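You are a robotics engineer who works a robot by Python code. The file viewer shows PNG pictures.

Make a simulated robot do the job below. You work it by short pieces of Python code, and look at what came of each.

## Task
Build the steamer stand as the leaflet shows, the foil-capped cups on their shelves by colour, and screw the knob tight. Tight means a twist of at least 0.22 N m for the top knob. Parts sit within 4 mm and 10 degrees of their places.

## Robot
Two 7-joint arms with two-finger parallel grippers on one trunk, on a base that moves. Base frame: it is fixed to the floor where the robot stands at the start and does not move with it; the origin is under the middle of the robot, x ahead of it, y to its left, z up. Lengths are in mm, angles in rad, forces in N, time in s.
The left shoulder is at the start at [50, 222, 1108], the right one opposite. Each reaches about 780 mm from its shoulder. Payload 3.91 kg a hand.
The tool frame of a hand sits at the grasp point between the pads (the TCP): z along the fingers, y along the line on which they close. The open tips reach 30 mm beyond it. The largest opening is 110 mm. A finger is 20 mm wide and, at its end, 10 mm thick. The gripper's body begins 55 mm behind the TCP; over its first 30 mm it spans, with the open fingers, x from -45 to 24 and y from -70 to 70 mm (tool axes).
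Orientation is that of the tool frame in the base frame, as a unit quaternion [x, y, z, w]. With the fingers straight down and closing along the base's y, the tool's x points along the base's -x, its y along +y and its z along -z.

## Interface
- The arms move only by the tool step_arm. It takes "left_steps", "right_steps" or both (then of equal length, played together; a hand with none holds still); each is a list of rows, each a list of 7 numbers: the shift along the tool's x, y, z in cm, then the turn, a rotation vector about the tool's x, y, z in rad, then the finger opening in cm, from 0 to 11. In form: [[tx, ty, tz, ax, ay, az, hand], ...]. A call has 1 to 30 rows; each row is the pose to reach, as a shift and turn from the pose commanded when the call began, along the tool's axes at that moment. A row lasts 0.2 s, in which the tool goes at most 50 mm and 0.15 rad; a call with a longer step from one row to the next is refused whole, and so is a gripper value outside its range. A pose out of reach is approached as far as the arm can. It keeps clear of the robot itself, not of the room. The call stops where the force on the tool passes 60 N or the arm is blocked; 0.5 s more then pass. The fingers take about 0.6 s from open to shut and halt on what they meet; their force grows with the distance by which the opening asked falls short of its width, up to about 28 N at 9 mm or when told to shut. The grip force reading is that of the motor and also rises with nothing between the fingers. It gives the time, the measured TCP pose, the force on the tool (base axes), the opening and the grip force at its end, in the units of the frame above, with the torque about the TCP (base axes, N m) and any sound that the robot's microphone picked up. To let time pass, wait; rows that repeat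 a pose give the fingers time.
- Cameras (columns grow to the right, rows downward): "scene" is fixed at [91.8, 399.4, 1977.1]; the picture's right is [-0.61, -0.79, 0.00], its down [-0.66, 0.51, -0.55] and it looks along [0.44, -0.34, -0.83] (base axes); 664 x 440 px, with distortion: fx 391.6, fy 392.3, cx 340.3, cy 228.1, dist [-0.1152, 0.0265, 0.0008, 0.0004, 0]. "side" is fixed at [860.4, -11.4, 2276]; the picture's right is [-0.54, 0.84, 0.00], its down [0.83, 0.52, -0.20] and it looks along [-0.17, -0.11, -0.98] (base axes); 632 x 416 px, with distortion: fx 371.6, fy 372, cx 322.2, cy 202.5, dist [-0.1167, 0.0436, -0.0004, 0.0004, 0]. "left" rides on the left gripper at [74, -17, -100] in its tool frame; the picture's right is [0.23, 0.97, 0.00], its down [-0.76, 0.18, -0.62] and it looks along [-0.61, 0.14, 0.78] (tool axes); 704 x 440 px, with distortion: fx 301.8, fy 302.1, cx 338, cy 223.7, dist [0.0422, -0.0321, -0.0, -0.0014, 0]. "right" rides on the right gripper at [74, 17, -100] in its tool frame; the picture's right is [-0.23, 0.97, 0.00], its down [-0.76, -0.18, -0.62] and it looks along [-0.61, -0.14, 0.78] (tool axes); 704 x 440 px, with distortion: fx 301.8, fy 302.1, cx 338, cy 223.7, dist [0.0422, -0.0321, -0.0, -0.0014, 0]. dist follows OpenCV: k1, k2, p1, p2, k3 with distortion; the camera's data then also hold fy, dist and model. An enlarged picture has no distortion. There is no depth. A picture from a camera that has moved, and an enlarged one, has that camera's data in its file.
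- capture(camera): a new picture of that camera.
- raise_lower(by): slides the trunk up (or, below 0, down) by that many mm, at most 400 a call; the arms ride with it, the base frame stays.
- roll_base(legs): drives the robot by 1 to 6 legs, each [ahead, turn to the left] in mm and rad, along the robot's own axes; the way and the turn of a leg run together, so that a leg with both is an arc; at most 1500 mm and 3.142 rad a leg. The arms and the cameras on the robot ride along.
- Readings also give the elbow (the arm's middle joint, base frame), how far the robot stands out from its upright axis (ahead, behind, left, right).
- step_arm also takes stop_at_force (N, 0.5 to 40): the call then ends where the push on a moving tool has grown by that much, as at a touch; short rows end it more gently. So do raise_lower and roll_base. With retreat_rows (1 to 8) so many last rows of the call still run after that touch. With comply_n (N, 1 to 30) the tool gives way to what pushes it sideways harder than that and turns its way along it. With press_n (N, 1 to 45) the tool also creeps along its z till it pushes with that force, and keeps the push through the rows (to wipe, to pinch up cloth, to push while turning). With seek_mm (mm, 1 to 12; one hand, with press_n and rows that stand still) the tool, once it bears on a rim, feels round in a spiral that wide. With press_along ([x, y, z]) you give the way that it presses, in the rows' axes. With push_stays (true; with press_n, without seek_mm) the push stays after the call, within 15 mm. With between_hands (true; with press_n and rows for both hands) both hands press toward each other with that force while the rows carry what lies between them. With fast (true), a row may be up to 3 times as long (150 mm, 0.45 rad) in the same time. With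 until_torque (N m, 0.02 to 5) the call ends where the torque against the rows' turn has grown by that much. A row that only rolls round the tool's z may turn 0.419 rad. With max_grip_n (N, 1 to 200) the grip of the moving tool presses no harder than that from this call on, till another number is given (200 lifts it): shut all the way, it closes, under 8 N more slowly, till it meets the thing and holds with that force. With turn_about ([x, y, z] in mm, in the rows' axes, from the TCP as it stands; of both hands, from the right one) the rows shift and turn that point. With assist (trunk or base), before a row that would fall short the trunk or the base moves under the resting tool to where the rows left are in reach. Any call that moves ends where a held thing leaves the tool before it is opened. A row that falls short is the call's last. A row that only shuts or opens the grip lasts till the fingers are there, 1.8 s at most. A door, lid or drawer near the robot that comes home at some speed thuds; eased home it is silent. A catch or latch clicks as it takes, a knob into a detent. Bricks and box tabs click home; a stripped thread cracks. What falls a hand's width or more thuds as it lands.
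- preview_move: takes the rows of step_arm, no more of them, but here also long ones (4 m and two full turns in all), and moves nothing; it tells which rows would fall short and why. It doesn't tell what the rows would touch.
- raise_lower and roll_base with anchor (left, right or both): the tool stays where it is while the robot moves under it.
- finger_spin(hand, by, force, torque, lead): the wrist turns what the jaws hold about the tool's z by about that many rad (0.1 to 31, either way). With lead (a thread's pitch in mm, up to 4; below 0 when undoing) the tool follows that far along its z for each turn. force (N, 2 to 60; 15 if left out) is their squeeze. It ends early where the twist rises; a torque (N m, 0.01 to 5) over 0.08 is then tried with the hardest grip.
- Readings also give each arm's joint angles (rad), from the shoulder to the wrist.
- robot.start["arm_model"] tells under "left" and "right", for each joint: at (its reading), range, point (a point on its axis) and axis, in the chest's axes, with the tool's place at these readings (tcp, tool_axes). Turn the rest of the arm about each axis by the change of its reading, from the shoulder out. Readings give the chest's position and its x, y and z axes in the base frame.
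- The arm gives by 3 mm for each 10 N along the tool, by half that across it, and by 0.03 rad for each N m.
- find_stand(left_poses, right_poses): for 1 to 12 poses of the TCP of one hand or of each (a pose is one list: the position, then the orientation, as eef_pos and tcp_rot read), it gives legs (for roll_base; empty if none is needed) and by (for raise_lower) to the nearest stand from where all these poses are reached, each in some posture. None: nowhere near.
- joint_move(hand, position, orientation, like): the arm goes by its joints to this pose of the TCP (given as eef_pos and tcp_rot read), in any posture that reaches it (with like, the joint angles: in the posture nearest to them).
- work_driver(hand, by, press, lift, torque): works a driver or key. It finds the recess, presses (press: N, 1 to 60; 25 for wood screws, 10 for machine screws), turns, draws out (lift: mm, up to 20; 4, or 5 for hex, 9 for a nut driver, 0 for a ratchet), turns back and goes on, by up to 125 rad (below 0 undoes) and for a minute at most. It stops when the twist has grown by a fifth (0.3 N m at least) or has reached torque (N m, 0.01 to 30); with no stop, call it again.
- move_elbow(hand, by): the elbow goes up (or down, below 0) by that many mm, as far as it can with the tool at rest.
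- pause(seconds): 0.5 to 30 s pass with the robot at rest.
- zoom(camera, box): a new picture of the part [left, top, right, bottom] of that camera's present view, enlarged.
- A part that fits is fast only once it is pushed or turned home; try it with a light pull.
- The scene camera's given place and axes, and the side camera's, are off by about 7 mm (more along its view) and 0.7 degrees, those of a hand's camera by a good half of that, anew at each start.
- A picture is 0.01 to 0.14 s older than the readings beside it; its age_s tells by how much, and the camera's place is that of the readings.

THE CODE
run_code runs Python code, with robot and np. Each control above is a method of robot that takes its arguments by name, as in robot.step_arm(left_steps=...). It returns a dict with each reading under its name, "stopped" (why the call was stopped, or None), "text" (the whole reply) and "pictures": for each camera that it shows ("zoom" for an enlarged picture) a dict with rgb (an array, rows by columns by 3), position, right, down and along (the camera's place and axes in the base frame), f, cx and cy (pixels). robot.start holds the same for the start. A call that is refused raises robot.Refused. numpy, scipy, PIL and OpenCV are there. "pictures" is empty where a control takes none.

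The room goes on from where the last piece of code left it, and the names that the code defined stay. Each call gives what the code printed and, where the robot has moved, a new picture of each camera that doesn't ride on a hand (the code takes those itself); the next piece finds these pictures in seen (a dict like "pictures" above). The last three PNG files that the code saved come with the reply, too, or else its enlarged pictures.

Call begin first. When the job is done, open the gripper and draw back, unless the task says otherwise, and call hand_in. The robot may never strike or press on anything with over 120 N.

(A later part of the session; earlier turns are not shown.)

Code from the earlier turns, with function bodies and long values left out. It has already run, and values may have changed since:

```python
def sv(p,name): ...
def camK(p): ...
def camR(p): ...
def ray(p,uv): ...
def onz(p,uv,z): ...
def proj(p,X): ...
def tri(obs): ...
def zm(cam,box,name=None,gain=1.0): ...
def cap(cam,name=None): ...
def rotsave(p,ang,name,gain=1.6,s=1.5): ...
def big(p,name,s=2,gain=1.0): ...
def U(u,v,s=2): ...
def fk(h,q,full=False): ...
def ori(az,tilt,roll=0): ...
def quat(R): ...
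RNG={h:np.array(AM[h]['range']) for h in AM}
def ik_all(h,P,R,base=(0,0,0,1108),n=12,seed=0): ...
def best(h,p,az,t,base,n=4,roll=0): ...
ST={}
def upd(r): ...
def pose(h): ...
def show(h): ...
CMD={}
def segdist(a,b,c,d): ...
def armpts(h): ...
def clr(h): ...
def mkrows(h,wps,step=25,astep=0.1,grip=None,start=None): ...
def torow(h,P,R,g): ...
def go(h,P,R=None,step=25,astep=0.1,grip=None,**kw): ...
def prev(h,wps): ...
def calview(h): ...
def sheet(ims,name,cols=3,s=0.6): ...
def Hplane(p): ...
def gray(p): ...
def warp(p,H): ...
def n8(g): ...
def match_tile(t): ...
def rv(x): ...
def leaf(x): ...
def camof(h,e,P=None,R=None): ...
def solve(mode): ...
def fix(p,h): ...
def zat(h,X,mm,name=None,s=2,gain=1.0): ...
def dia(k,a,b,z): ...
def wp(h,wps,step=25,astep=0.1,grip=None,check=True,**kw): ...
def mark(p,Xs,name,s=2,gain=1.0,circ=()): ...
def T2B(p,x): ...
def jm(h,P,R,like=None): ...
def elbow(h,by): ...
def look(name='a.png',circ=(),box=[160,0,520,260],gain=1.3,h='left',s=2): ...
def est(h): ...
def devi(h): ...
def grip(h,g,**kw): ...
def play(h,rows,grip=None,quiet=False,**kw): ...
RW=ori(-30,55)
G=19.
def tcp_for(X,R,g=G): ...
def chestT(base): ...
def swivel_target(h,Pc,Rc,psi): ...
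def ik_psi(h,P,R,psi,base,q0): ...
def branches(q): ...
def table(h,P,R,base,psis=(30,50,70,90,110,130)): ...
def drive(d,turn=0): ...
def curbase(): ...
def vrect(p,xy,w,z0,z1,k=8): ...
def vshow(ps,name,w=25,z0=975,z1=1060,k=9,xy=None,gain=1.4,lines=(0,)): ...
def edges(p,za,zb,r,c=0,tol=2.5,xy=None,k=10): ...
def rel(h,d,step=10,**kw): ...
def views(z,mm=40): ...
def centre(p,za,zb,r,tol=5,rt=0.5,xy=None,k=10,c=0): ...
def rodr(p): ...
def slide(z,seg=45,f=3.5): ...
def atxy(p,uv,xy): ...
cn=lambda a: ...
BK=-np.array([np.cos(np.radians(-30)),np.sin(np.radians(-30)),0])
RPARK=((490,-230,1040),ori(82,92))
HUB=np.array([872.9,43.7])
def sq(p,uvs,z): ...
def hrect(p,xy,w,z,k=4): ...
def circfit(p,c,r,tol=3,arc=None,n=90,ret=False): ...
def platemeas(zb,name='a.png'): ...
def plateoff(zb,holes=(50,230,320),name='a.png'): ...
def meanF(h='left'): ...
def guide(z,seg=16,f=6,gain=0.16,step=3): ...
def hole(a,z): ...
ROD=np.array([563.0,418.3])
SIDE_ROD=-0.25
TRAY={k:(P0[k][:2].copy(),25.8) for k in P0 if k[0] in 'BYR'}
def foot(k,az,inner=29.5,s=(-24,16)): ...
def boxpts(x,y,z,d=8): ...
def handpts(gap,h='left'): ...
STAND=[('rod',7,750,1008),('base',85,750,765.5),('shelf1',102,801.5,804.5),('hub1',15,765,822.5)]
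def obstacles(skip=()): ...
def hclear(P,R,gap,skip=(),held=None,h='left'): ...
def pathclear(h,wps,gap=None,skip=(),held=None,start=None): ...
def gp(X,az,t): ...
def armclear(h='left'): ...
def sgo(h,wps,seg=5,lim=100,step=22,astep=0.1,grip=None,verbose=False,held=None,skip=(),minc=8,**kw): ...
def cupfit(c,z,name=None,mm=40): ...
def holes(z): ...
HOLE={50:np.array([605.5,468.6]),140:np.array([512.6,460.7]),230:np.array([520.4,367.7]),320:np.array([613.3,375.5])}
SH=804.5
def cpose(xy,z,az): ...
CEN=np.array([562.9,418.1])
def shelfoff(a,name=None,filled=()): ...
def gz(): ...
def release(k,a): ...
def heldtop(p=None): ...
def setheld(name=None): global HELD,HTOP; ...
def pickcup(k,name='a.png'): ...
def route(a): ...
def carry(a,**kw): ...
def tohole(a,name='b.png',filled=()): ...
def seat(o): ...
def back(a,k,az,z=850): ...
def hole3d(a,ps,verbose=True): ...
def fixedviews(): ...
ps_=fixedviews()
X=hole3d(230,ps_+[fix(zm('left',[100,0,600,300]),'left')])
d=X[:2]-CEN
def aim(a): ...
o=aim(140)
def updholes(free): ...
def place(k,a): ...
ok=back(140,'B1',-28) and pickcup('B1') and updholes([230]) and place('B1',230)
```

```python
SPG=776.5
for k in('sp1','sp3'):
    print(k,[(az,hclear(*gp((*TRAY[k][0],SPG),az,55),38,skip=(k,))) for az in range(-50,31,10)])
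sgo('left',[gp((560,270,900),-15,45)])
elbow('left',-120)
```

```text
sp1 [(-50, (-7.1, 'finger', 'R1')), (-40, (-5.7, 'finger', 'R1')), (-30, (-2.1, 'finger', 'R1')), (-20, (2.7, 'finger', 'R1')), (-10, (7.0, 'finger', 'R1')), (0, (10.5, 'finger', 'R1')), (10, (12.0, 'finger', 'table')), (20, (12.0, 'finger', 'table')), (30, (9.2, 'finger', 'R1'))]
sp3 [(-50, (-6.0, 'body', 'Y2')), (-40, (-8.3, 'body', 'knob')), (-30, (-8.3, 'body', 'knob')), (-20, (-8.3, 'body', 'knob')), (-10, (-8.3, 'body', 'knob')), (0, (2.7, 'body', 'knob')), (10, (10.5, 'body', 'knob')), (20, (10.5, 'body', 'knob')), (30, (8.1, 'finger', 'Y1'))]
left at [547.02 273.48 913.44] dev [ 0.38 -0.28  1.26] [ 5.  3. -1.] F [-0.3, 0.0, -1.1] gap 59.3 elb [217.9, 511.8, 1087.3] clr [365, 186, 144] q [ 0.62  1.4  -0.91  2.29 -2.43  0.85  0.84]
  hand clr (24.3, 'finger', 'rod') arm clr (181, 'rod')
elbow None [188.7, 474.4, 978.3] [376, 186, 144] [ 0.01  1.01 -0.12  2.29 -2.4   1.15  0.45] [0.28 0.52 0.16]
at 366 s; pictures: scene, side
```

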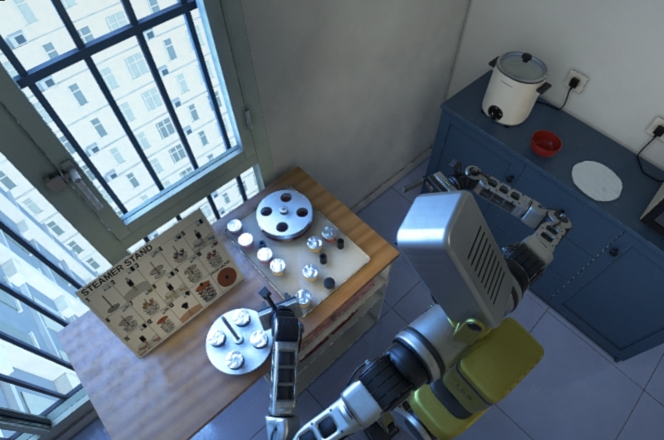

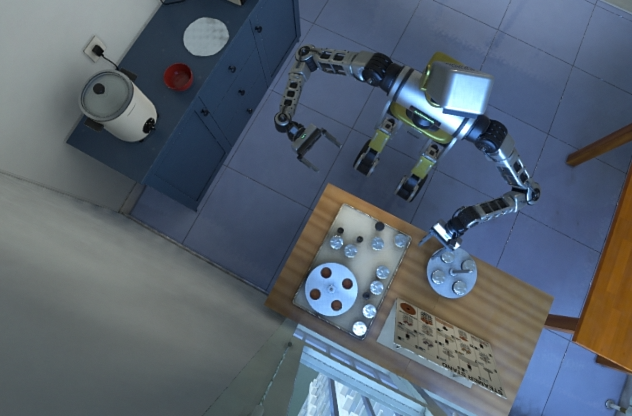

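```python
for k,az in(('sp1',-8),('sp3',10)):
    P,R=gp((*TRAY[k][0],SPG),az,55); table('left',P,R,curbase(),psis=(50,70,90,110))
    print(prev('left',[gp((600,100,880),-12,52),gp((*TRAY[k][0],840),az,55),(P,R)]))
```

```text
50 elb [366. 238. 917.] A [ 0.72  0.13 -1.29] B [-2.42  3.02  1.86] q4 1.42 w+ [2.96 1.14 1.27]
    70 elb [406. 245. 962.] A [ 0.94  0.16 -1.59] B [-2.2   2.99  1.55] q4 1.42 w+ [3.12 1.16 1.52]
    90 elb [ 437.  235. 1014.] A [ 1.16  0.12 -1.89] B [-1.98  3.02  1.26] q4 1.42 w+ [-3.    1.15  1.77]
    110 elb [ 455.  208. 1065.] A [ 1.36  0.02 -2.17] B [-1.78  3.12  0.97] q4 1.42 w+ [-2.85  1.1   2.02]
every row is in reach
    50 elb [354. 268. 911.] A [ 0.67  0.23 -1.26] B [-2.47  2.91  1.89] q4 1.54 w+ [2.9  1.39 1.44]
    70 elb [398. 278. 959.] A [ 0.91  0.27 -1.57] B [-2.23  2.88  1.57] q4 1.54 w+ [3.1  1.43 1.69]
    90 elb [ 433.  267. 1013.] A [ 1.16  0.23 -1.89] B [-1.98  2.91  1.26] q4 1.54 w+ [-2.97  1.41  1.94]
    110 elb [ 455.  238. 1068.] A [ 1.37  0.12 -2.18] B [-1.77  3.02  0.96] q4 1.54 w+ [-2.77  1.35  2.18]
every row is in reach
at 366 s; pictures: scene, side
```

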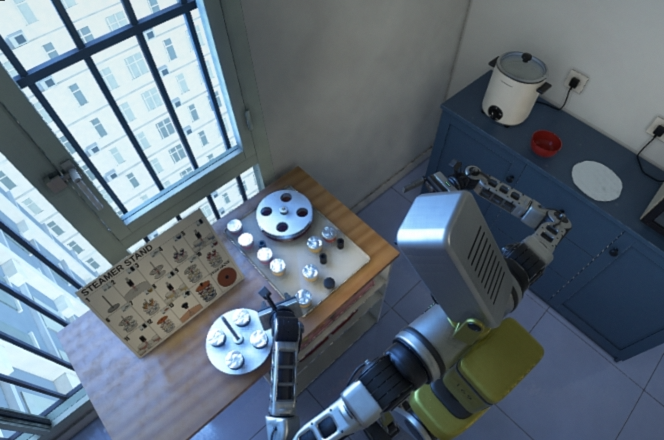

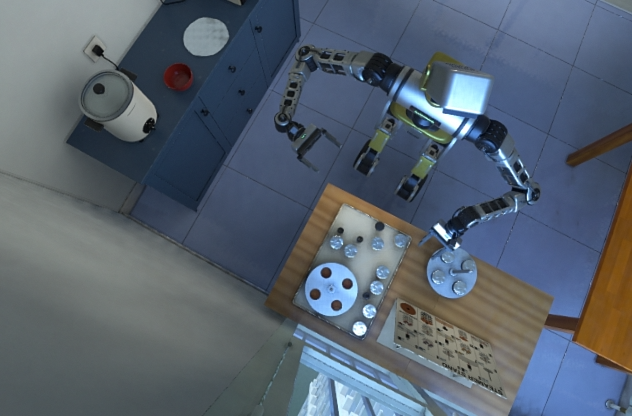

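```python
k='sp1'
ok=sgo('left',[gp((600,100,880),-12,52)],grip=3.8)
elbow('left',100)
ok=ok and sgo('left',[gp((*TRAY[k][0],840),-8,55),gp((*TRAY[k][0],815),-8,55)])
def spfit(c,z,name='a.png'):
    p=zat('left',[*c,z],25); f=circfit(p,[*c,z],12.8,tol=3); mark(p,[],name,s=1,gain=1.4,circ=[((*f[0],z),f[1])]); return p,f
p,f=spfit(TRAY[k][0],790); print(f,TRAY[k])
```

```text
left at [585.35 103.11 891.7 ] dev [-0.15  1.29  0.5 ] [-2. -2.  3.] F [0.0, -0.4, -0.5] gap 38.4 elb [400.2, 405.3, 1107.5] clr [187, 183, 303] q [ 1.48  0.73 -1.95  2.16 -2.86  1.16  1.67]
  hand clr (67.3, 'finger', 'Y2') arm clr (180, 'rod')
elbow None [426.1, 349.5, 1200.6] [240, 227, 303] [ 1.87  0.5  -2.42  2.15 -2.86  1.04  2.11] [-0.15  0.79  0.6 ]
left at [640.12 -45.65 825.9 ] dev [-3.42 -1.95 -2.3 ] [ 1.  1. -2.] F [-0.6, -0.2, -0.6] gap 38.4 elb [466.5, 212.2, 1100.1] clr [245, 245, 449] q [ 1.52  0.03 -2.18  1.56 -2.73  1.13  2.03]
  hand clr (12.3, 'finger', 'sp1') arm clr (181, 'knob')
(array([654.53, -47.02]), np.float64(12.85), 90) (array([655.54, -47.82]), 13)
at 373 s; pictures: scene, side, a.png
```

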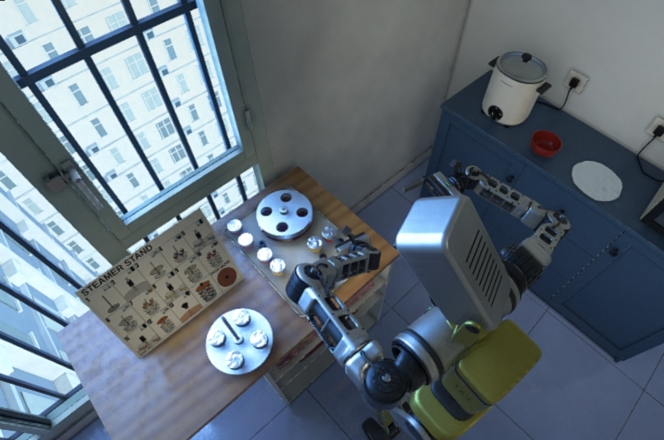

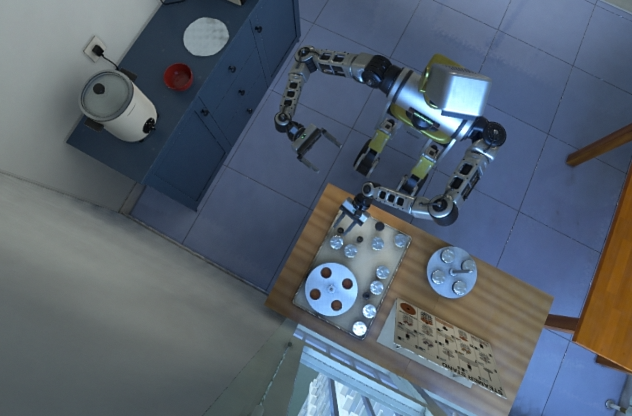

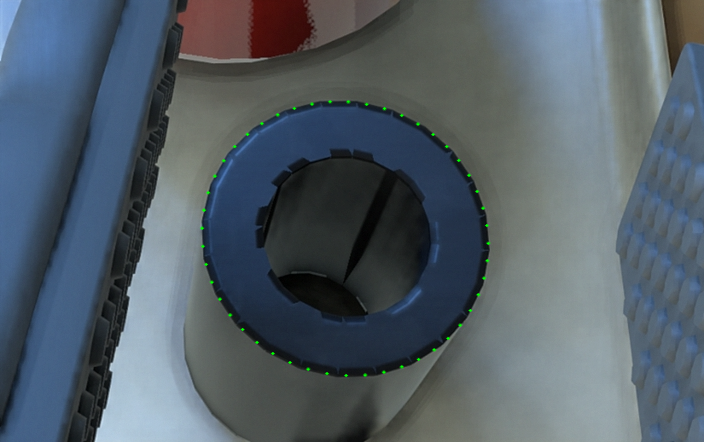

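```python
def picksp(k,p,f):
    off=np.r_[f[0],SPG]-T2B(p,[0,0,G]); print('off',off)
    if not wp('left',[(CMD['left'][0]+off+[0,0,12],CMD['left'][1])],step=6,stop_at_force=4): return False
    p,f=spfit(TRAY[k][0],790); off=np.r_[f[0],SPG]-T2B(p,[0,0,G]); print('off',off,f)
    if np.linalg.norm(off[:2])>3: return False
    if not wp('left',[(CMD['left'][0]+off*[.7,.7,1],CMD['left'][1])],step=4,stop_at_force=4): return False
    grip('left',0,max_grip_n=22); meanF()
    if not 22<ST['left_finger_gap']<28: return False
    rel('left',(0,0,10),step=3,quiet=True); rel('left',(0,0,60),step=12); del TRAY[k]
    g=T2B(fix(cap('left'),'left'),[0,0,G]); p,f=spfit(g[:2],g[2]+790-SPG); print('in hand',f[0]-T2B(p,[0,0,G])[:2],f[1:]); return True
print(picksp(k,p,f))
```

```text
off [  2.43   2.07 -36.6 ]
left at [642.55 -43.58 801.3 ] dev [-1.65  0.98 -1.  ] [ 1.  1. -2.] F [0.1, 0.2, 1.1] gap 38.4 elb [459.9, 206.5, 1079.0] clr [241, 241, 445] q [ 1.46  0.02 -2.2   1.49 -2.78  1.1   2.04]
off [ -2.34  -2.37 -12.99] (array([654.69, -47.62]), np.float64(12.97), 90)
False
at 375 s; pictures: scene, side, a.png
```

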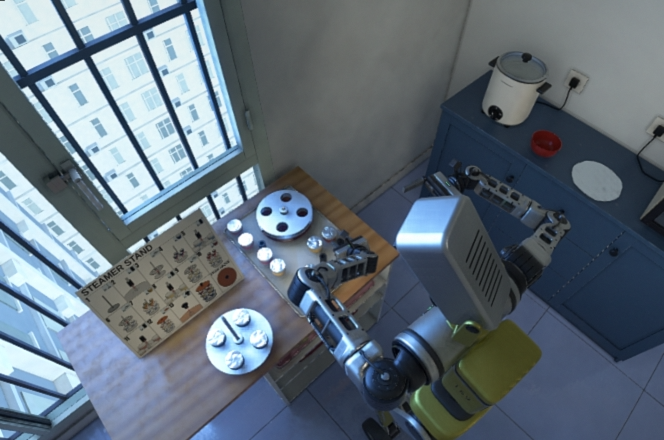

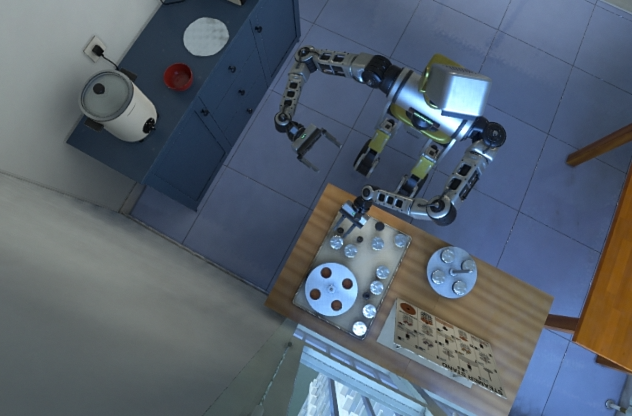

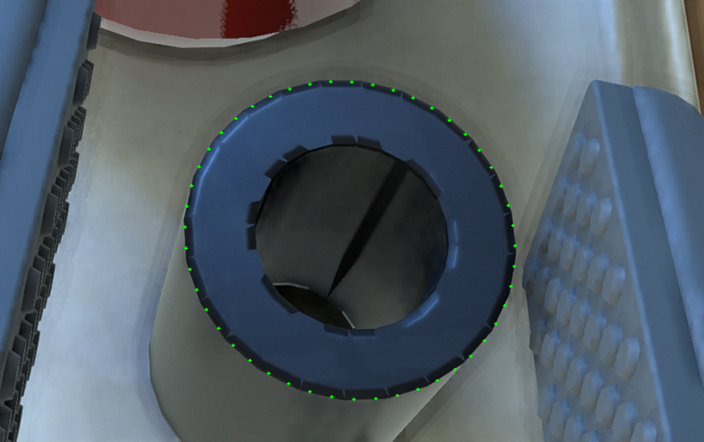

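```python
meanF(); p,f=spfit(TRAY[k][0],790)
print(picksp(k,p,f))
```

```text
off [ -2.29  -2.5  -13.13]
left at [640.26 -46.08 800.17] dev [-2.36  0.88 -1.17] [ 1.  1. -2.] F [-0.4, 0.1, 1.0] gap 38.4 elb [460.4, 210.2, 1080.1] clr [243, 243, 448] q [ 1.46  0.02 -2.2   1.5  -2.78  1.11  2.05]
off [  1.23   0.25 -11.46] (array([654.85, -46.78]), np.float64(12.85), 90)
left at [641.12 -45.91 788.7 ] dev [ 0.28 -0.19 -0.5 ] [ 1.  1. -2.] F [-0.2, 0.4, 0.1] gap 38.4 elb [458.8, 208.2, 1072.5] clr [244, 244, 448] q [ 1.43  0.01 -2.2   1.46 -2.8   1.09  2.05]
gap 25.0 gf 21.9 F [-0.9, 0.4, 0.1] T [0.02, 0.04, 0.0]
left at [641.12 -45.91 858.7 ] dev [-2.82 -1.69 -0.5 ] [ 2.  1. -4.] F [-0.2, 0.4, 0.7] gap 25.0 elb [465.8, 218.1, 1120.0] clr [245, 245, 450] q [ 1.59  0.06 -2.13  1.62 -2.67  1.16  1.98]
in hand [-0.23  0.14] (np.float64(12.65), 81)
True
at 381 s; pictures: scene, side, a.png
```

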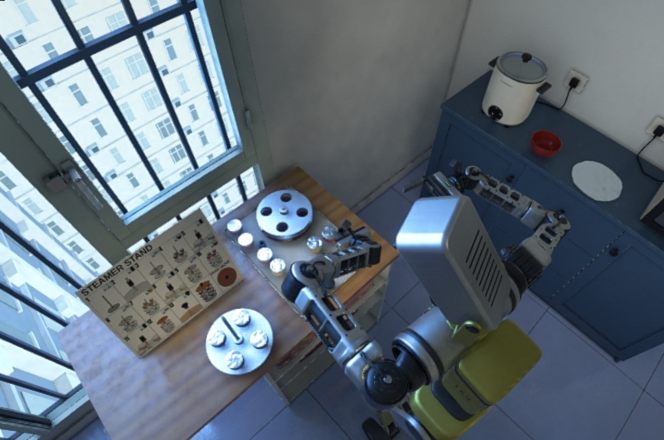

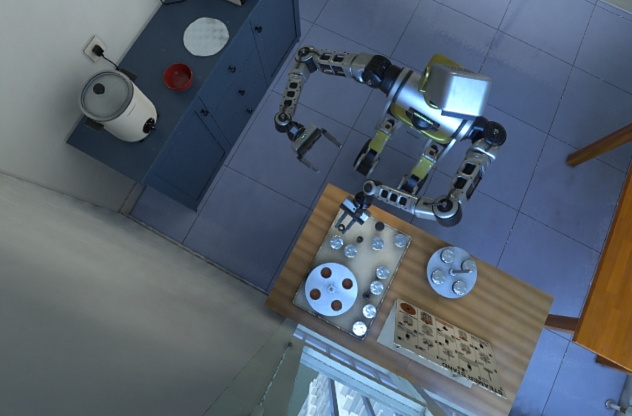

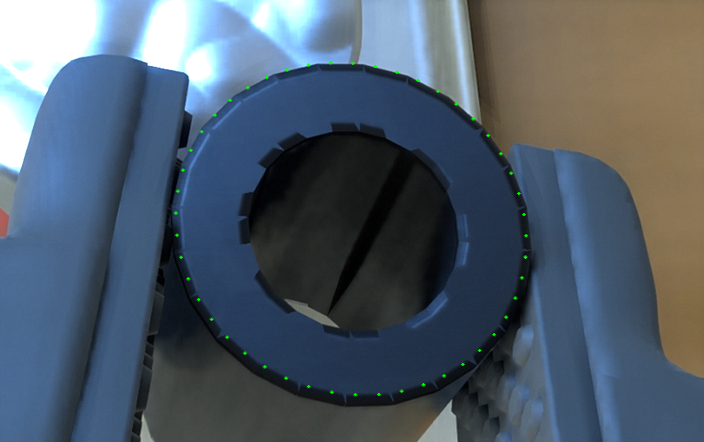

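```python
ok=sgo('left',[gp((650,120,940),-30,55)],held=(13,-24,14))
elbow('left',-(ST['left_elbow'][2]-990))
ok=ok and sgo('left',[gp((620,210,1065),-30,55),gp((*ROD,1065),-30,55),gp((*ROD,1038),-30,55)],held=(13,-24,14),minc=4)
ROBS=((500,130,975),ori(72,106))
def obs_in(): return wp('right',[((500,-60,1010),ori(76,100)),ROBS])
def obs_out(): return wp('right',[((500,-60,1010),ori(76,100)),RPARK])
obs_in()
def spoff(name='a.png'):
    meanF(); P,R=est('left'); zb=(P+R[:,2]*G)[2]-22.5
    V=views(zb,40); vshow(V,name,z0=zb-40,z1=zb+45,k=6,lines=(-13,0,13))
    a=centre(V[0],zb+3,zb+6,12.95); b=centre(V[0],965,985,rodr(V[0]))
    f=circfit(V[1],[*ROD,zb+36],12.9,tol=4.5); c=centre(V[2],zb+32,zb+40,13)
    print('right',a[:2],b[:2],'left',f[0]-ROD,f[1:],'side',c[:2],'zb',round(zb,1))
    e1=a[2]; e2=c[2]; dl=ROD-V[1]['position'][:2]; dl/=np.linalg.norm(dl); e3=np.array([dl[1],-dl[0]])
    A=np.array([e1*2,e2,e3]); y=np.array([2*(a[0]-b[0]),c[0]-SIDE_ROD,(f[0]-ROD)@e3])
    o=np.linalg.lstsq(A,y,rcond=None)[0]; print('offset',o,'res',A@o-y); return o
o=spoff()
```

```text
left at [636.52 127.78 950.9 ] dev [-3.62  0.12  0.4 ] [ 5. -1.  2.] F [1.0, -0.1, 0.1] gap 25.0 elb [365.3, 440.7, 1161.0] clr [246, 187, 227] q [ 1.83  0.89 -2.1   2.05 -2.57  0.59  1.29]
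  hand clr (32.3, 'held', 'R1') arm clr (185, 'rod')
elbow None [335.4, 430.9, 988.6] [229, 178, 227] [ 0.85  0.84 -0.91  2.05 -2.43  0.99  0.56] [-4.02  0.32 -0.5 ]
left at [ 549.52  426.08 1048.9 ] dev [-0.62  0.82 -0.5 ] [5. 1. 1.] F [0.7, 0.0, -0.6] gap 25.0 elb [124.4, 513.4, 1171.4] clr [439, 223, 37] q [ 0.9   1.84 -0.93  1.89 -0.85  0.68 -0.71]
  hand clr (6.0, 'held', 'rod') arm clr (185, 'rod')
right at [500. 130. 975.] dev [ 3.  -2.5  2.3] [-7. -4.  8.] F [1.2, 0.1, -0.3] gap 110.1 elb [293.4, -283.6, 857.6] clr [750, 481, 299] q [ 0.43  0.25 -0.94  1.84 -1.1   0.23 -1.47]
right (-1.45, 25.8) (-0.25, 11.11) left [-1.1  1. ] (np.float64(12.84), 45) side (-0.5, 26.8) zb 1014.8
offset [-1.04  0.99] res [ 0.   -0.04 -0.04]
at 395 s; pictures: scene, side, a.png
```

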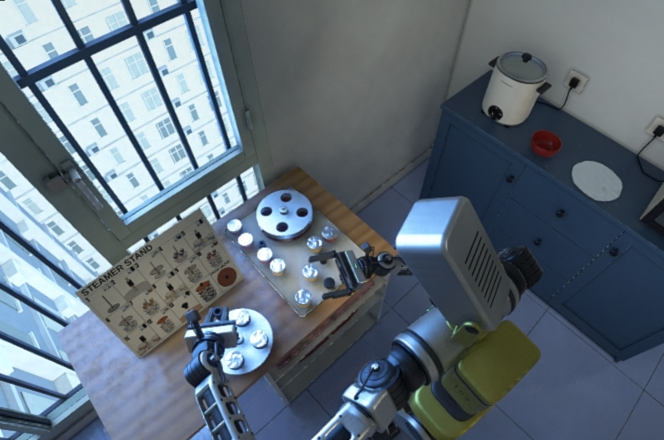

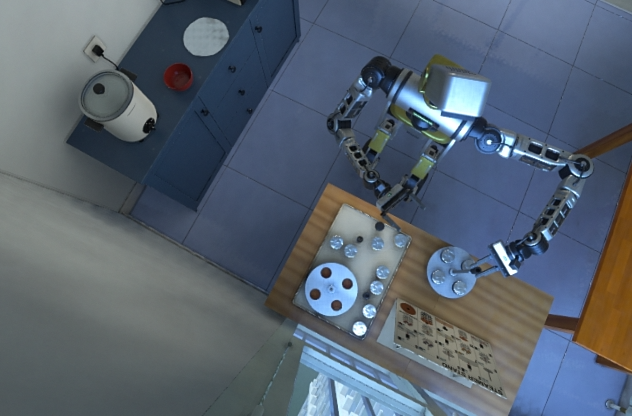

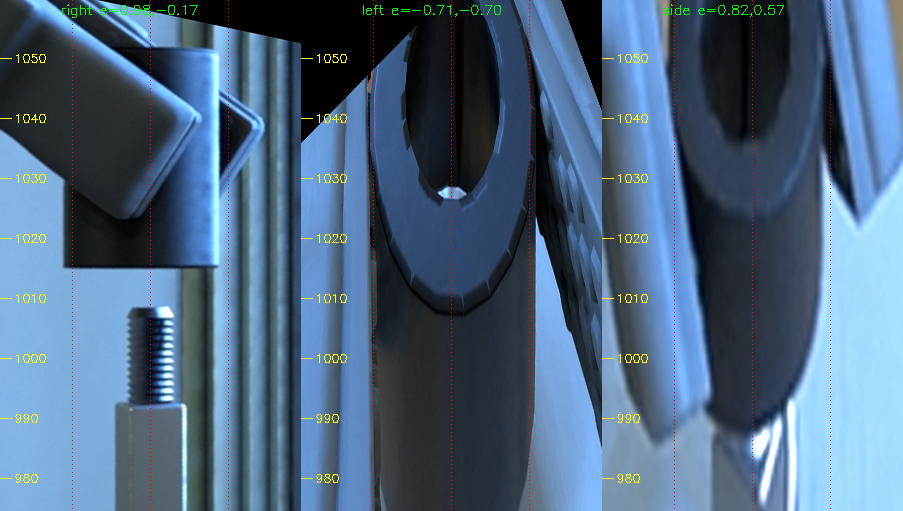

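```python
print(prev('left',[gp((*ROD,z),-30,55) for z in(1000,950,900,845)]))
print(pathclear('left',[gp((*ROD,845),-30,55)],25,skip=('rod',)),pathclear('left',[gp((*ROD,845),-30,55)],46,skip=('rod',)))
rel('left',(-o[0],-o[1],-3),step=3,quiet=True)
ok=rel('left',(0,0,-16),step=2,stop_at_force=3)
o=spoff()
```

```text
every row is in reach
((8.0, 'finger', 'hub1'), array([550., 426., 856.])) ((6.3, 'finger', 'B3'), array([550., 426., 856.]))
left at [ 550.56  425.09 1029.9 ] dev [ 0.14 -1.49  0.4 ] [ 5. -1.  2.] F [-0.7, -0.3, -0.7] gap 25.0 elb [129.3, 515.6, 1168.4] clr [438, 211, 21] q [ 0.89  1.84 -0.97  1.9  -0.85  0.63 -0.73]
right (0.35, 26.0) (-0.3, 11.01) left [ 0.18 -2.37] (np.float64(12.87), 50) side (-1.15, 25.7) zb 996.8
offset [ 0.27 -2.26] res [ 0.02 -0.17 -0.14]
at 398 s; pictures: scene, side, a.png
```

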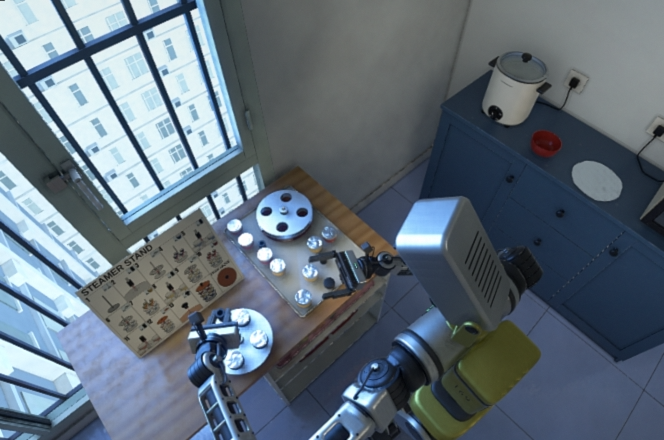

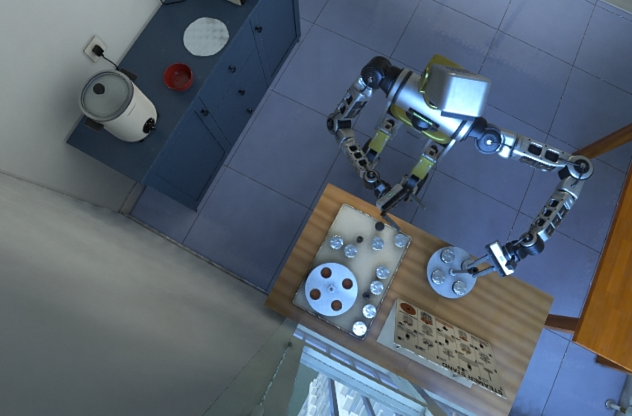

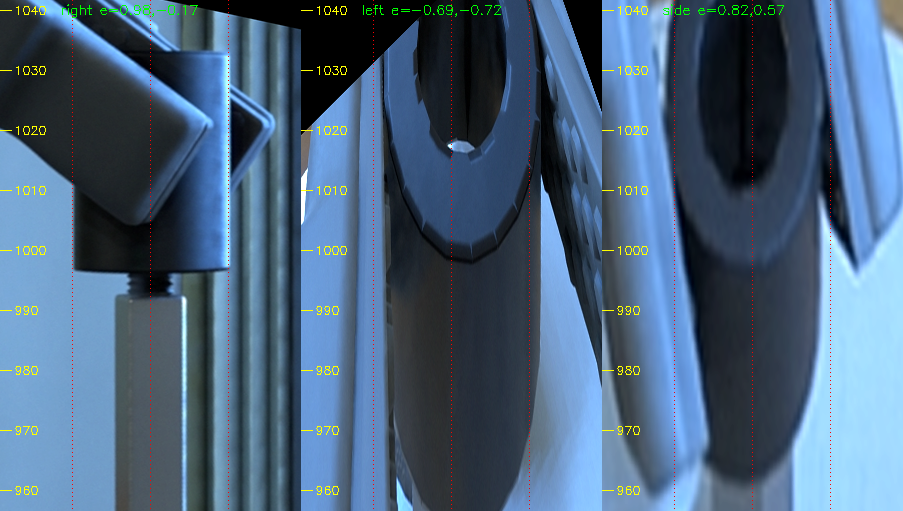

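```python
def trim(fn,o,tol=0.55,n=4,dz=-0.6):
    for i in range(n):
        if np.linalg.norm(o)<tol: break
        rel('left',(-o[0]*.65,-o[1]*.65,dz),quiet=True); o=fn()
    return o
o=trim(spoff,o)
ok=np.linalg.norm(o)<1 and rel('left',(-o[0]*.5,-o[1]*.5,-14),step=1.5,stop_at_force=3.5)
if ok: ok=guide(822.5+22.5+10.9+7,seg=28,f=5,step=4)
if ok: ok=rel('left',(0,0,-14),step=1.2,stop_at_force=4); print('spacer foot at',est('left')[0][2]-10.9-22.5)
p=zat('right',[*ROD,850],120,'b.png',s=1,gain=1.3)
```

```text
right (-1.05, 25.8) (-0.35, 11.11) left [-1.13  0.1 ] (np.float64(12.8), 49) side (-0.55, 26.5) zb 996.9
offset [-0.7 -0. ] res [ 0.03 -0.27 -0.23]
right (-0.95, 25.8) (-0.3, 11.01) left [-1.18  0.11] (np.float64(12.77), 49) side (-0.6, 26.6) zb 996.8
offset [-0.66 -0.1 ] res [ 0.03 -0.25 -0.22]
right (-0.05, 25.8) (-0.25, 11.11) left [ 0.12 -0.74] (np.float64(12.85), 50) side (-0.4, 26.0) zb 995.6
offset [ 0.1 -0.6] res [ 0.01 -0.1  -0.09]
right (0.75, 25.8) (0.05, 11.11) left [ 0.51 -0.23] (np.float64(12.86), 52) side (0.8, 26.6) zb 993.8
offset [0.74 0.05] res [ 0.04 -0.42 -0.36]
left at [ 550.83  427.   1013.5 ] dev [-0.63 -0.2  -0.5 ] [ 5. -1.  2.] F [0.1, -0.2, 0.2] gap 25.0 elb [129.9, 513.5, 1165.8] clr [437, 202, 15] q [ 0.89  1.83 -1.02  1.89 -0.82  0.59 -0.8 ]
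[550.83 427.   985.5 ] [-0.06 -0.12 -0.04] [0.01, -0.01, 0.0]
[550.83 427.   957.5 ] [ 0.   -0.09 -0.28] [0.0, 0.0, 0.01]
[550.83 427.   929.5 ] [ 0.15 -0.37  0.3 ] [0.01, -0.02, -0.01]
[550.83 427.   901.5 ] [-0.29  0.19 -0.4 ] [-0.02, 0.01, 0.03]
[550.83 427.   873.5 ] [ 0.1   0.49 -0.41] [-0.03, -0.01, -0.04]
[550.83 427.   862.9 ] [-0.16 -0.07 -0.33] [-0.03, 0.03, 0.01]
touch in row 9 at [550.66 427.12 856.75] cmd [550.83 427.   856.75] F [0.5, -0.4, 0.8] T [0.0, 0.01, -0.03] []
spacer foot at 823.354194656394
at 422 s; pictures: scene, side, a.png, b.png
```

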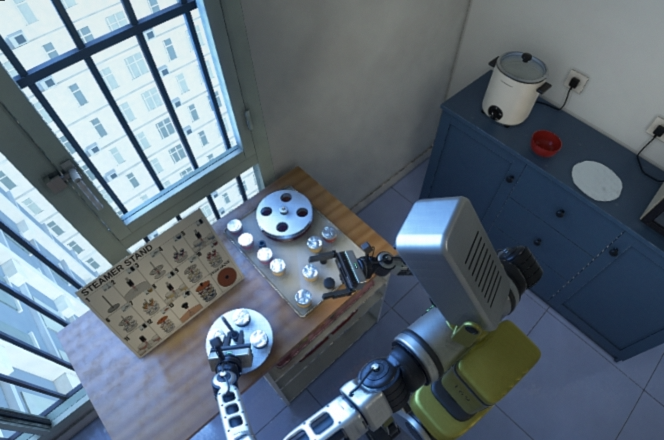

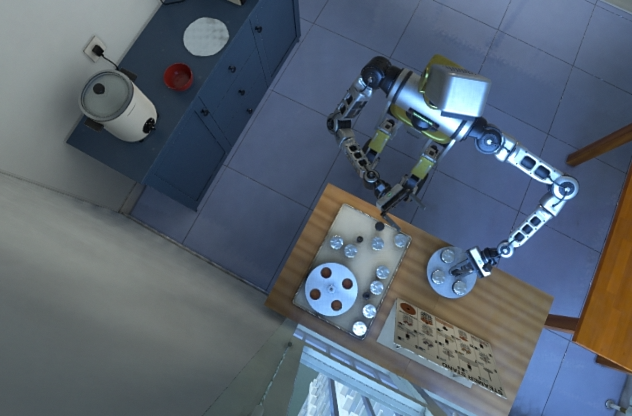

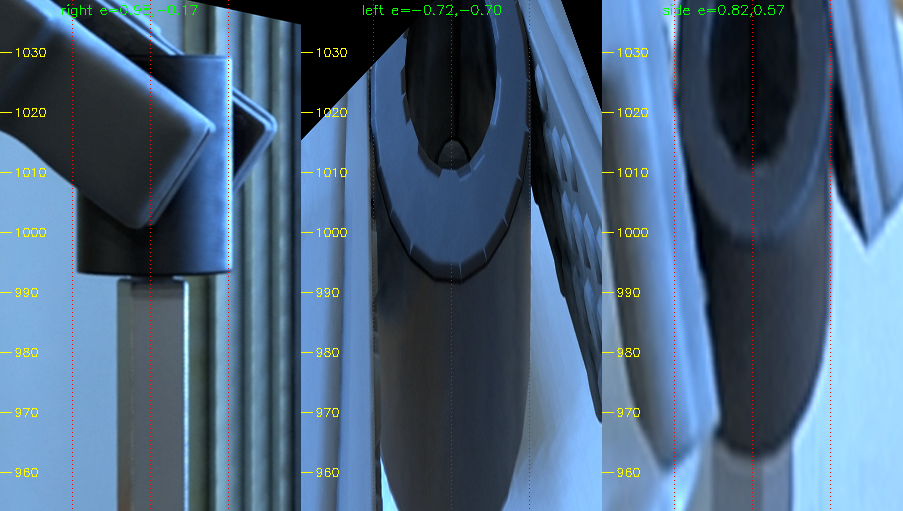

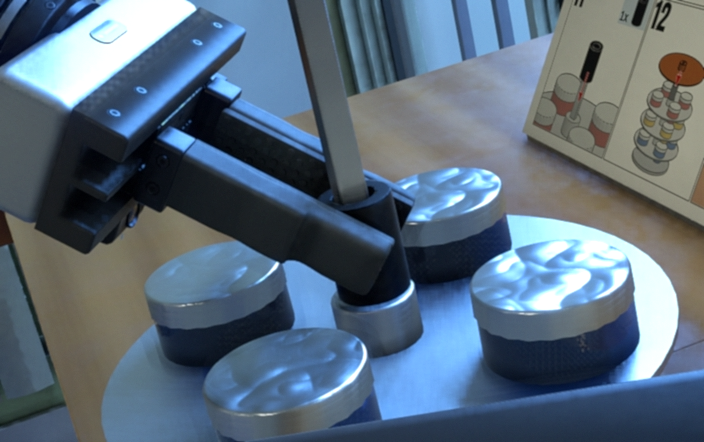

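```python
def leave(g=3.8):
    grip('left',g); rel('left',(0,0,8),step=4,quiet=True); rel('left',BK*45+[0,0,30],step=8,quiet=True)
def toplates(HZ):
    obs_out(); z=max(CMD['left'][0][2]+15,930)
    if not sgo('left',[((500,400,z),RW),((520,280,z),RW),((640,150,940),RW)],grip=4.6): return False
    if ST['left_elbow'][2]>1000: elbow('left',-(ST['left_elbow'][2]-950))
    if not sgo('left',[((790,60,930),RW)]): return False
    drive(174-ST['chest position'][0]); print(armclear())
    ok=sgo('left',[(tcp_for((*HUB,max(HZ+28,860)),RW),RW)],step=12,skip=('stack',)); meanF(); return ok
leave(); STAND.append(('sp_2',13,822,859)); HZ=845.7-21
toplates(HZ)
p=zat('left',[*HUB,HZ],10,'a.png',s=1,gain=1.2)
print(circfit(p,[*HUB,HZ],14.7))
```

```text
gap 37.9 gf 0.1 F [0.1, -0.2, -0.3] T [-0.01, 0.0, -0.01]
right at [ 490. -230. 1040.] dev [ 4.2 -1.8  4.9] [-6. -6.  4.] F [0.0, 0.2, 0.9] gap 110.1 elb [191.4, -496.4, 1000.5] clr [764, 844, 655] q [ 0.1   1.15 -0.08  1.9  -0.43  1.11 -1.41]
left at [640. 150. 940.] dev [-1.6 -0.8  1.3] [6. 3. 2.] F [0.3, 0.3, -0.3] gap 46.1 elb [374.0, 385.3, 1251.5] clr [304, 196, 203] q [-0.93  2.52  0.46  2.02 -0.05 -0.4  -0.94]
  hand clr (11.5, 'finger', 'rod') arm clr (174, 'rod')
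elbow None [362.2, 430.7, 1192.6] [269, 181, 202] [-1.14  2.29  0.78  2.02  0.41 -0.45 -1.63] [-1.8 -0.4  1.1]
PREVIEW: left hand would fall short: row 1 (row 1: joint 1, 2 at its end (1 is at the shoulder); short by 106.0 mm and 0.0 rad; another posture of the arm reaches the last pose; with assist the robot looks for a place from which the rows are in reach)
(array([871.77,  44.67]), np.float64(14.43), 58)
at 434 s; pictures: scene, side, a.png
```

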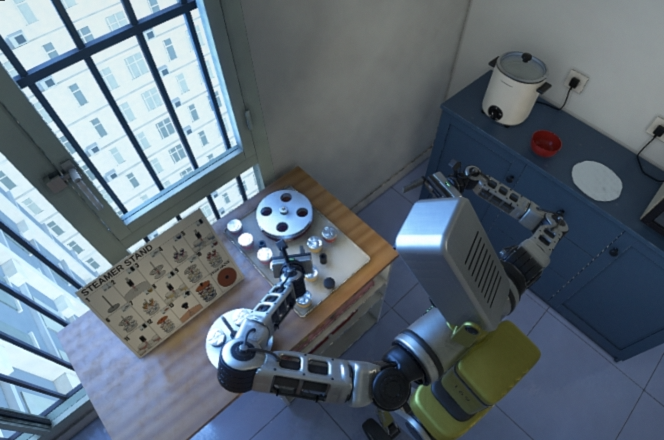

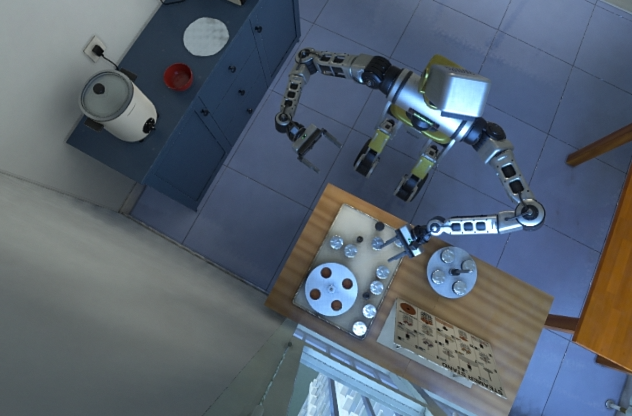

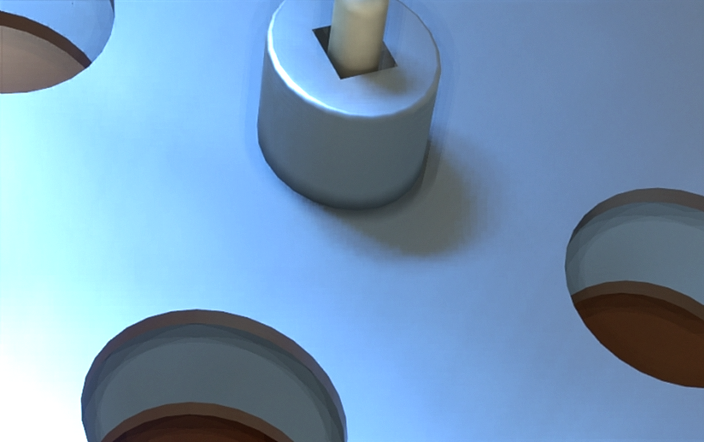

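```python
def armclear_q(q,h='left'):
    sv_=ST[h+'_joint angles']; ST[h+'_joint angles']=list(q); c=armclear(h); ST[h+'_joint angles']=sv_; return c
def jpath(q0,q1,gap=46,n=13,verbose=False):
    C,A=chestT(curbase()); hc=[];ac=[];Ps=[]
    for s in np.linspace(0,1,n):
        q=np.array(q0)+(np.array(q1)-q0)*s; P,R=fk('left',q); P=C+A@P; R=A@R
        hc.append(hclear(P,R,gap)); ac.append(armclear_q(q)); Ps.append(P)
        if verbose: print(P.round(),R[:,2],hc[-1],ac[-1])
    return min(hc,key=lambda a:a[0]),min(ac,key=lambda a:a[0]),np.array(Ps).min(0).round(),np.array(Ps).max(0).round()
qc=np.array(ST['left_joint angles'])
for X in [(640,150,1000),(560,200,1100),(520,300,1130),(500,450,1150)]:
    P=np.array(X,float)
    oa=ik_psi('left',P,RW,55,curbase(),np.array([0.5,0.6,-0.4,2.0,-2.2,1.3,0.2]))
    cands=[]
    for psi in(80,100,120,140):
        ob=ik_psi('left',P,RW,psi,curbase(),qc)
        if ob is not None and (ob[0]>RNG['left'][:,0]).all() and (ob[0]<RNG['left'][:,1]).all(): cands.append(ob[0])
    print(X,oa[0],'direct',jpath(qc,oa[0]))
    for c in cands: print('    from',c,jpath(c,oa[0]))
```

```text
(640, 150, 1000) [ 0.8   0.78 -0.63  2.04 -2.29  1.18  0.38] direct ((17.6, 'body', 'rod'), (115, 'rod'), array([581., 150., 941.]), array([ 650.,  290., 1044.]))
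    from [-0.93  2.31  0.73  2.04  0.72 -0.41 -1.81] ((37.0, 'body', 'rod'), (123, 'rod'), array([579., 150., 980.]), array([ 650.,  277., 1094.]))
    from [-0.72  2.55  0.4   2.04  0.11 -0.28 -0.98] ((18.8, 'body', 'rod'), (124, 'rod'), array([578., 150., 970.]), array([ 640.,  301., 1059.]))
(560, 200, 1100) [ 0.87  1.01 -0.36  2.28 -1.94  1.39  0.45] direct ((101.0, 'wrist', 'rod'), (165, 'rod'), array([528., 150., 941.]), array([ 643.,  228., 1100.]))
    from [-0.53  1.91  0.78  2.28  1.41 -0.69 -2.48] ((162.9, 'body', 'rod'), (223, 'rod'), array([ 477.,  164., 1100.]), array([ 578.,  221., 1252.]))
    from [-0.18  2.18  0.31  2.28  1.48 -0.37 -2.4 ] ((162.9, 'body', 'rod'), (223, 'rod'), array([ 463.,  162., 1092.]), array([ 568.,  201., 1220.]))
    from [-0.09  2.49  0.09  2.28  1.45 -0.05 -2.24] ((159.2, 'body', 'rod'), (223, 'rod'), array([ 450.,  172., 1082.]), array([ 560.,  200., 1182.]))
(520, 300, 1130) [ 0.31  1.28  0.35  2.23 -1.55  1.33  0.16] direct ((115.2, 'wrist', 'rod'), (178, 'rod'), array([514., 150., 941.]), array([ 643.,  300., 1138.]))
(500, 450, 1150) [ 2.53  1.81 -1.84  1.82 -1.22  1.38 -0.37] direct ((111.3, 'wrist', 'rod'), (175, 'rod'), array([497., 150., 941.]), array([ 661.,  450., 1210.]))
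    from [ 1.26  1.9  -0.88  1.82  2.25 -1.08  2.59] ((126.1, 'finger', 'rod'), (332, 'rod'), array([ 496.,  403., 1150.]), array([ 544.,  567., 1354.]))
    from [ 0.79  2.09 -0.68  1.82  2.6  -0.9   2.33] ((126.1, 'finger', 'rod'), (328, 'rod'), array([ 487.,  407., 1150.]), array([ 525.,  587., 1326.]))
    from [ 0.51  2.31 -0.66  1.82 -0.1   0.81 -1.16] ((107.6, 'finger', 'rod'), (323, 'rod'), array([ 448.,  450., 1114.]), array([ 500.,  481., 1151.]))
    from [ 0.27  2.52 -0.73  1.82  0.37  0.85 -1.54] ((98.0, 'finger', 'rod'), (318, 'rod'), array([ 417.,  448., 1098.]), array([ 500.,  486., 1156.]))
at 434 s; pictures: none, as the robot has not moved
```

```python
def reset_posture(X=(560,200,1100),R=RW,psi=50):
    P=np.array(X,float); oa=ik_psi('left',P,R,psi,curbase(),np.array([0.7,0.8,-0.3,2.2,-2.0,1.4,0.3]))
    j=jpath(np.array(ST['left_joint angles']),oa[0],ST['left_finger_gap']); print(oa[0],j)
    if j[0][0]<60 or j[1][0]<130: return False
    jm('left',P,R,oa[0]); return True
sgo('left',[((600,160,1020),RW)])
if reset_posture():
    ok=sgo('left',[((660,130,980),RW),((790,60,930),RW)])
    if ok:
        drive(174-ST['chest position'][0]); print(armclear())
        ok=sgo('left',[(tcp_for((*HUB,HZ+30),RW),RW)],step=12,skip=('stack',)); meanF()
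p=zat('left',[*HUB,HZ],10,'a.png',s=1,gain=1.2)
print(circfit(p,[*HUB,HZ],14.7))
```

```text
left at [ 600.  160. 1020.] dev [0.4 0.4 1.6] [6. 3. 2.] F [0.1, 0.7, -0.7] gap 46.1 elb [309.1, 438.6, 1266.2] clr [357, 235, 227] q [-0.68  2.28  0.55  2.21  0.69 -0.4  -1.7 ]
  hand clr (125.5, 'finger', 'Y2') arm clr (233, 'rod')
[ 0.82  0.93 -0.28  2.29 -1.96  1.47  0.42] ((148.0, 'body', 'rod'), (216, 'rod'), array([ 499.,  160., 1021.]), array([ 600.,  200., 1141.]))
None [0.  0.1 0.7] [0. 0. 0.] [1.173, 1.216, -0.749, 2.283, -1.854, 1.159, 0.536] [280.3, 496.4, 1088.3] [301, 250, 233]
left at [790.  60. 930.] dev [ 1.2 -0.1  0.9] [ 2. -0.  2.] F [-0.5, 0.3, 0.2] gap 46.1 elb [427.4, 311.9, 1009.3] clr [171, 166, 296] q [ 1.14  0.38 -1.09  1.22 -2.29  0.76  0.28]
  hand clr (79.6, 'finger', 'stack') arm clr (149, 'rod')
drive None [172.2, 1.8, -0.012] yaw 0.0001 dev [ 0.75 -0.1   1.54] [ 3.71 -1.64  4.86]
(123, 'rod')
left at [859.42  51.48 865.6 ] dev [0.08 0.62 2.1 ] [ 2. -0.  2.] F [0.1, -0.2, 0.4] gap 46.1 elb [485.0, 289.6, 989.3] clr [150, 150, 331] q [ 1.07  0.3  -1.12  1.05 -2.3   0.61  0.22]
  hand clr (88.0, 'body', 'Y1') arm clr (140, 'rod')
(array([871.96,  43.61]), np.float64(14.58), 90)
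at 449 s; pictures: scene, side, a.png
```

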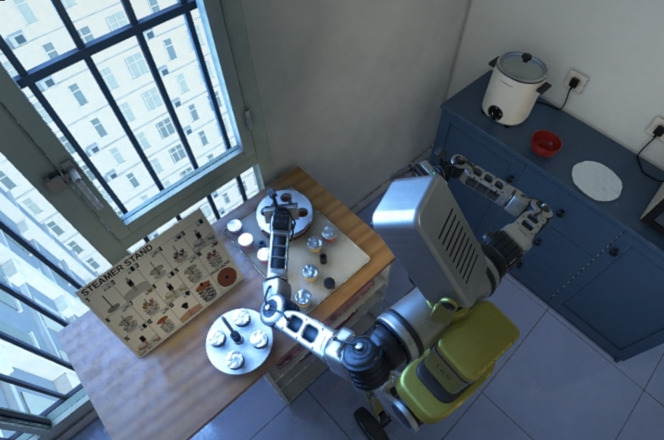

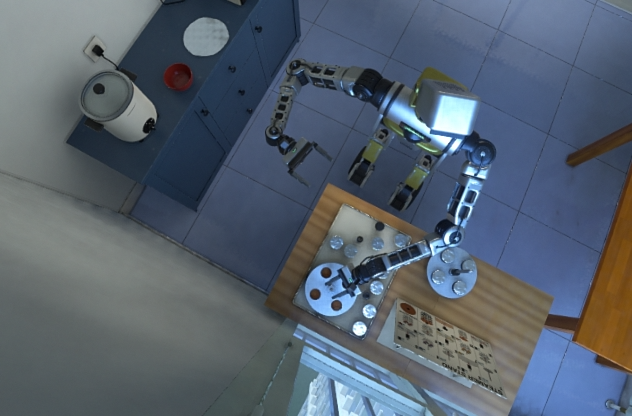

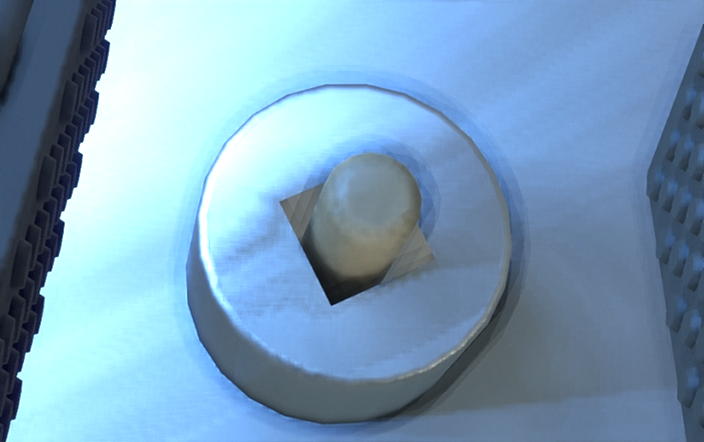

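```python
def huboff(z):
    p=zat('left',[*HUB,z],10); f=circfit(p,[*HUB,z],14.6); mark(p,[],'a.png',s=1,circ=[((*f[0],z),f[1])])
    o=np.r_[f[0],z]-T2B(p,[0,0,G]); print('hub',f,'off',o); return o
def pickplate(HZ):
    o=huboff(HZ)
    if np.linalg.norm(o[:2])>5: return False
    if not rel('left',(o[0]*.6,o[1]*.6,o[2]+4),step=5,stop_at_force=4,quiet=True): return False
    if rel('left',(0,0,-14),step=1.5,stop_at_force=2.5,quiet=True): print('no touch'); return False
    P,R=est('left'); zt=(P+R[:,2]*G)[2]+2.8; print('hub top by touch',zt)
    if abs(zt-HZ)>3: return False
    rel('left',(0,0,1.8),quiet=True); o=huboff(zt+0)
    for i in range(2):
        if np.linalg.norm(o[:2])>0.8: rel('left',(o[0]*.7,o[1]*.7,0),quiet=True); o=huboff(zt)
    grip('left',0,max_grip_n=200); print(meanF())
    if not 27<ST['left_finger_gap']<31: return False
    while CMD['left'][0][2]<880:
        if not rel('left',(0,0,14),step=3,stop_at_force=8,quiet=True): return False
        Fm=meanF(); print(CMD['left'][0],Fm)
        if np.abs(Fm[:2]).max()>0.8: rel('left',(*np.clip(Fm[:2]*.2,-.8,.8),0),quiet=True)
    return True
print(pickplate(HZ)); p=look('b.png',s=1,gain=1)
```

```text
hub (array([871.97,  43.65]), np.float64(14.55), 90) off [ -0.89  -1.02 -32.05]
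touch in row 7 at [858.67  50.13 832.15] cmd [858.89  50.87 832.15] F [-0.5, -0.5, 0.9] T [0.0, 0.0, -0.01] []
hub top by touch 824.06482477895
hub (array([872.83,  43.35]), np.float64(14.65), 74) off [0.26 1.29 1.64]
hub (array([872.29,  44.08]), np.float64(14.58), 76) off [-0.43  0.53  1.74]
gap 29.0 gf 28.4 F [-0.4, -0.5, 0.7] T [-0.04, 0.01, -0.01]
[-0.62 -0.22 -0.04]
[859.07  51.78 847.95] [-0.36 -0.05 -2.68]
[859.07  51.78 861.95] [-0.24 -0.01 -2.7 ]
[859.07  51.78 875.95] [ 0.1  -0.32 -2.21]
[859.07  51.78 889.95] [ 0.23 -0.09 -2.35]
True
at 463 s; pictures: scene, side, a.png, b.png
```

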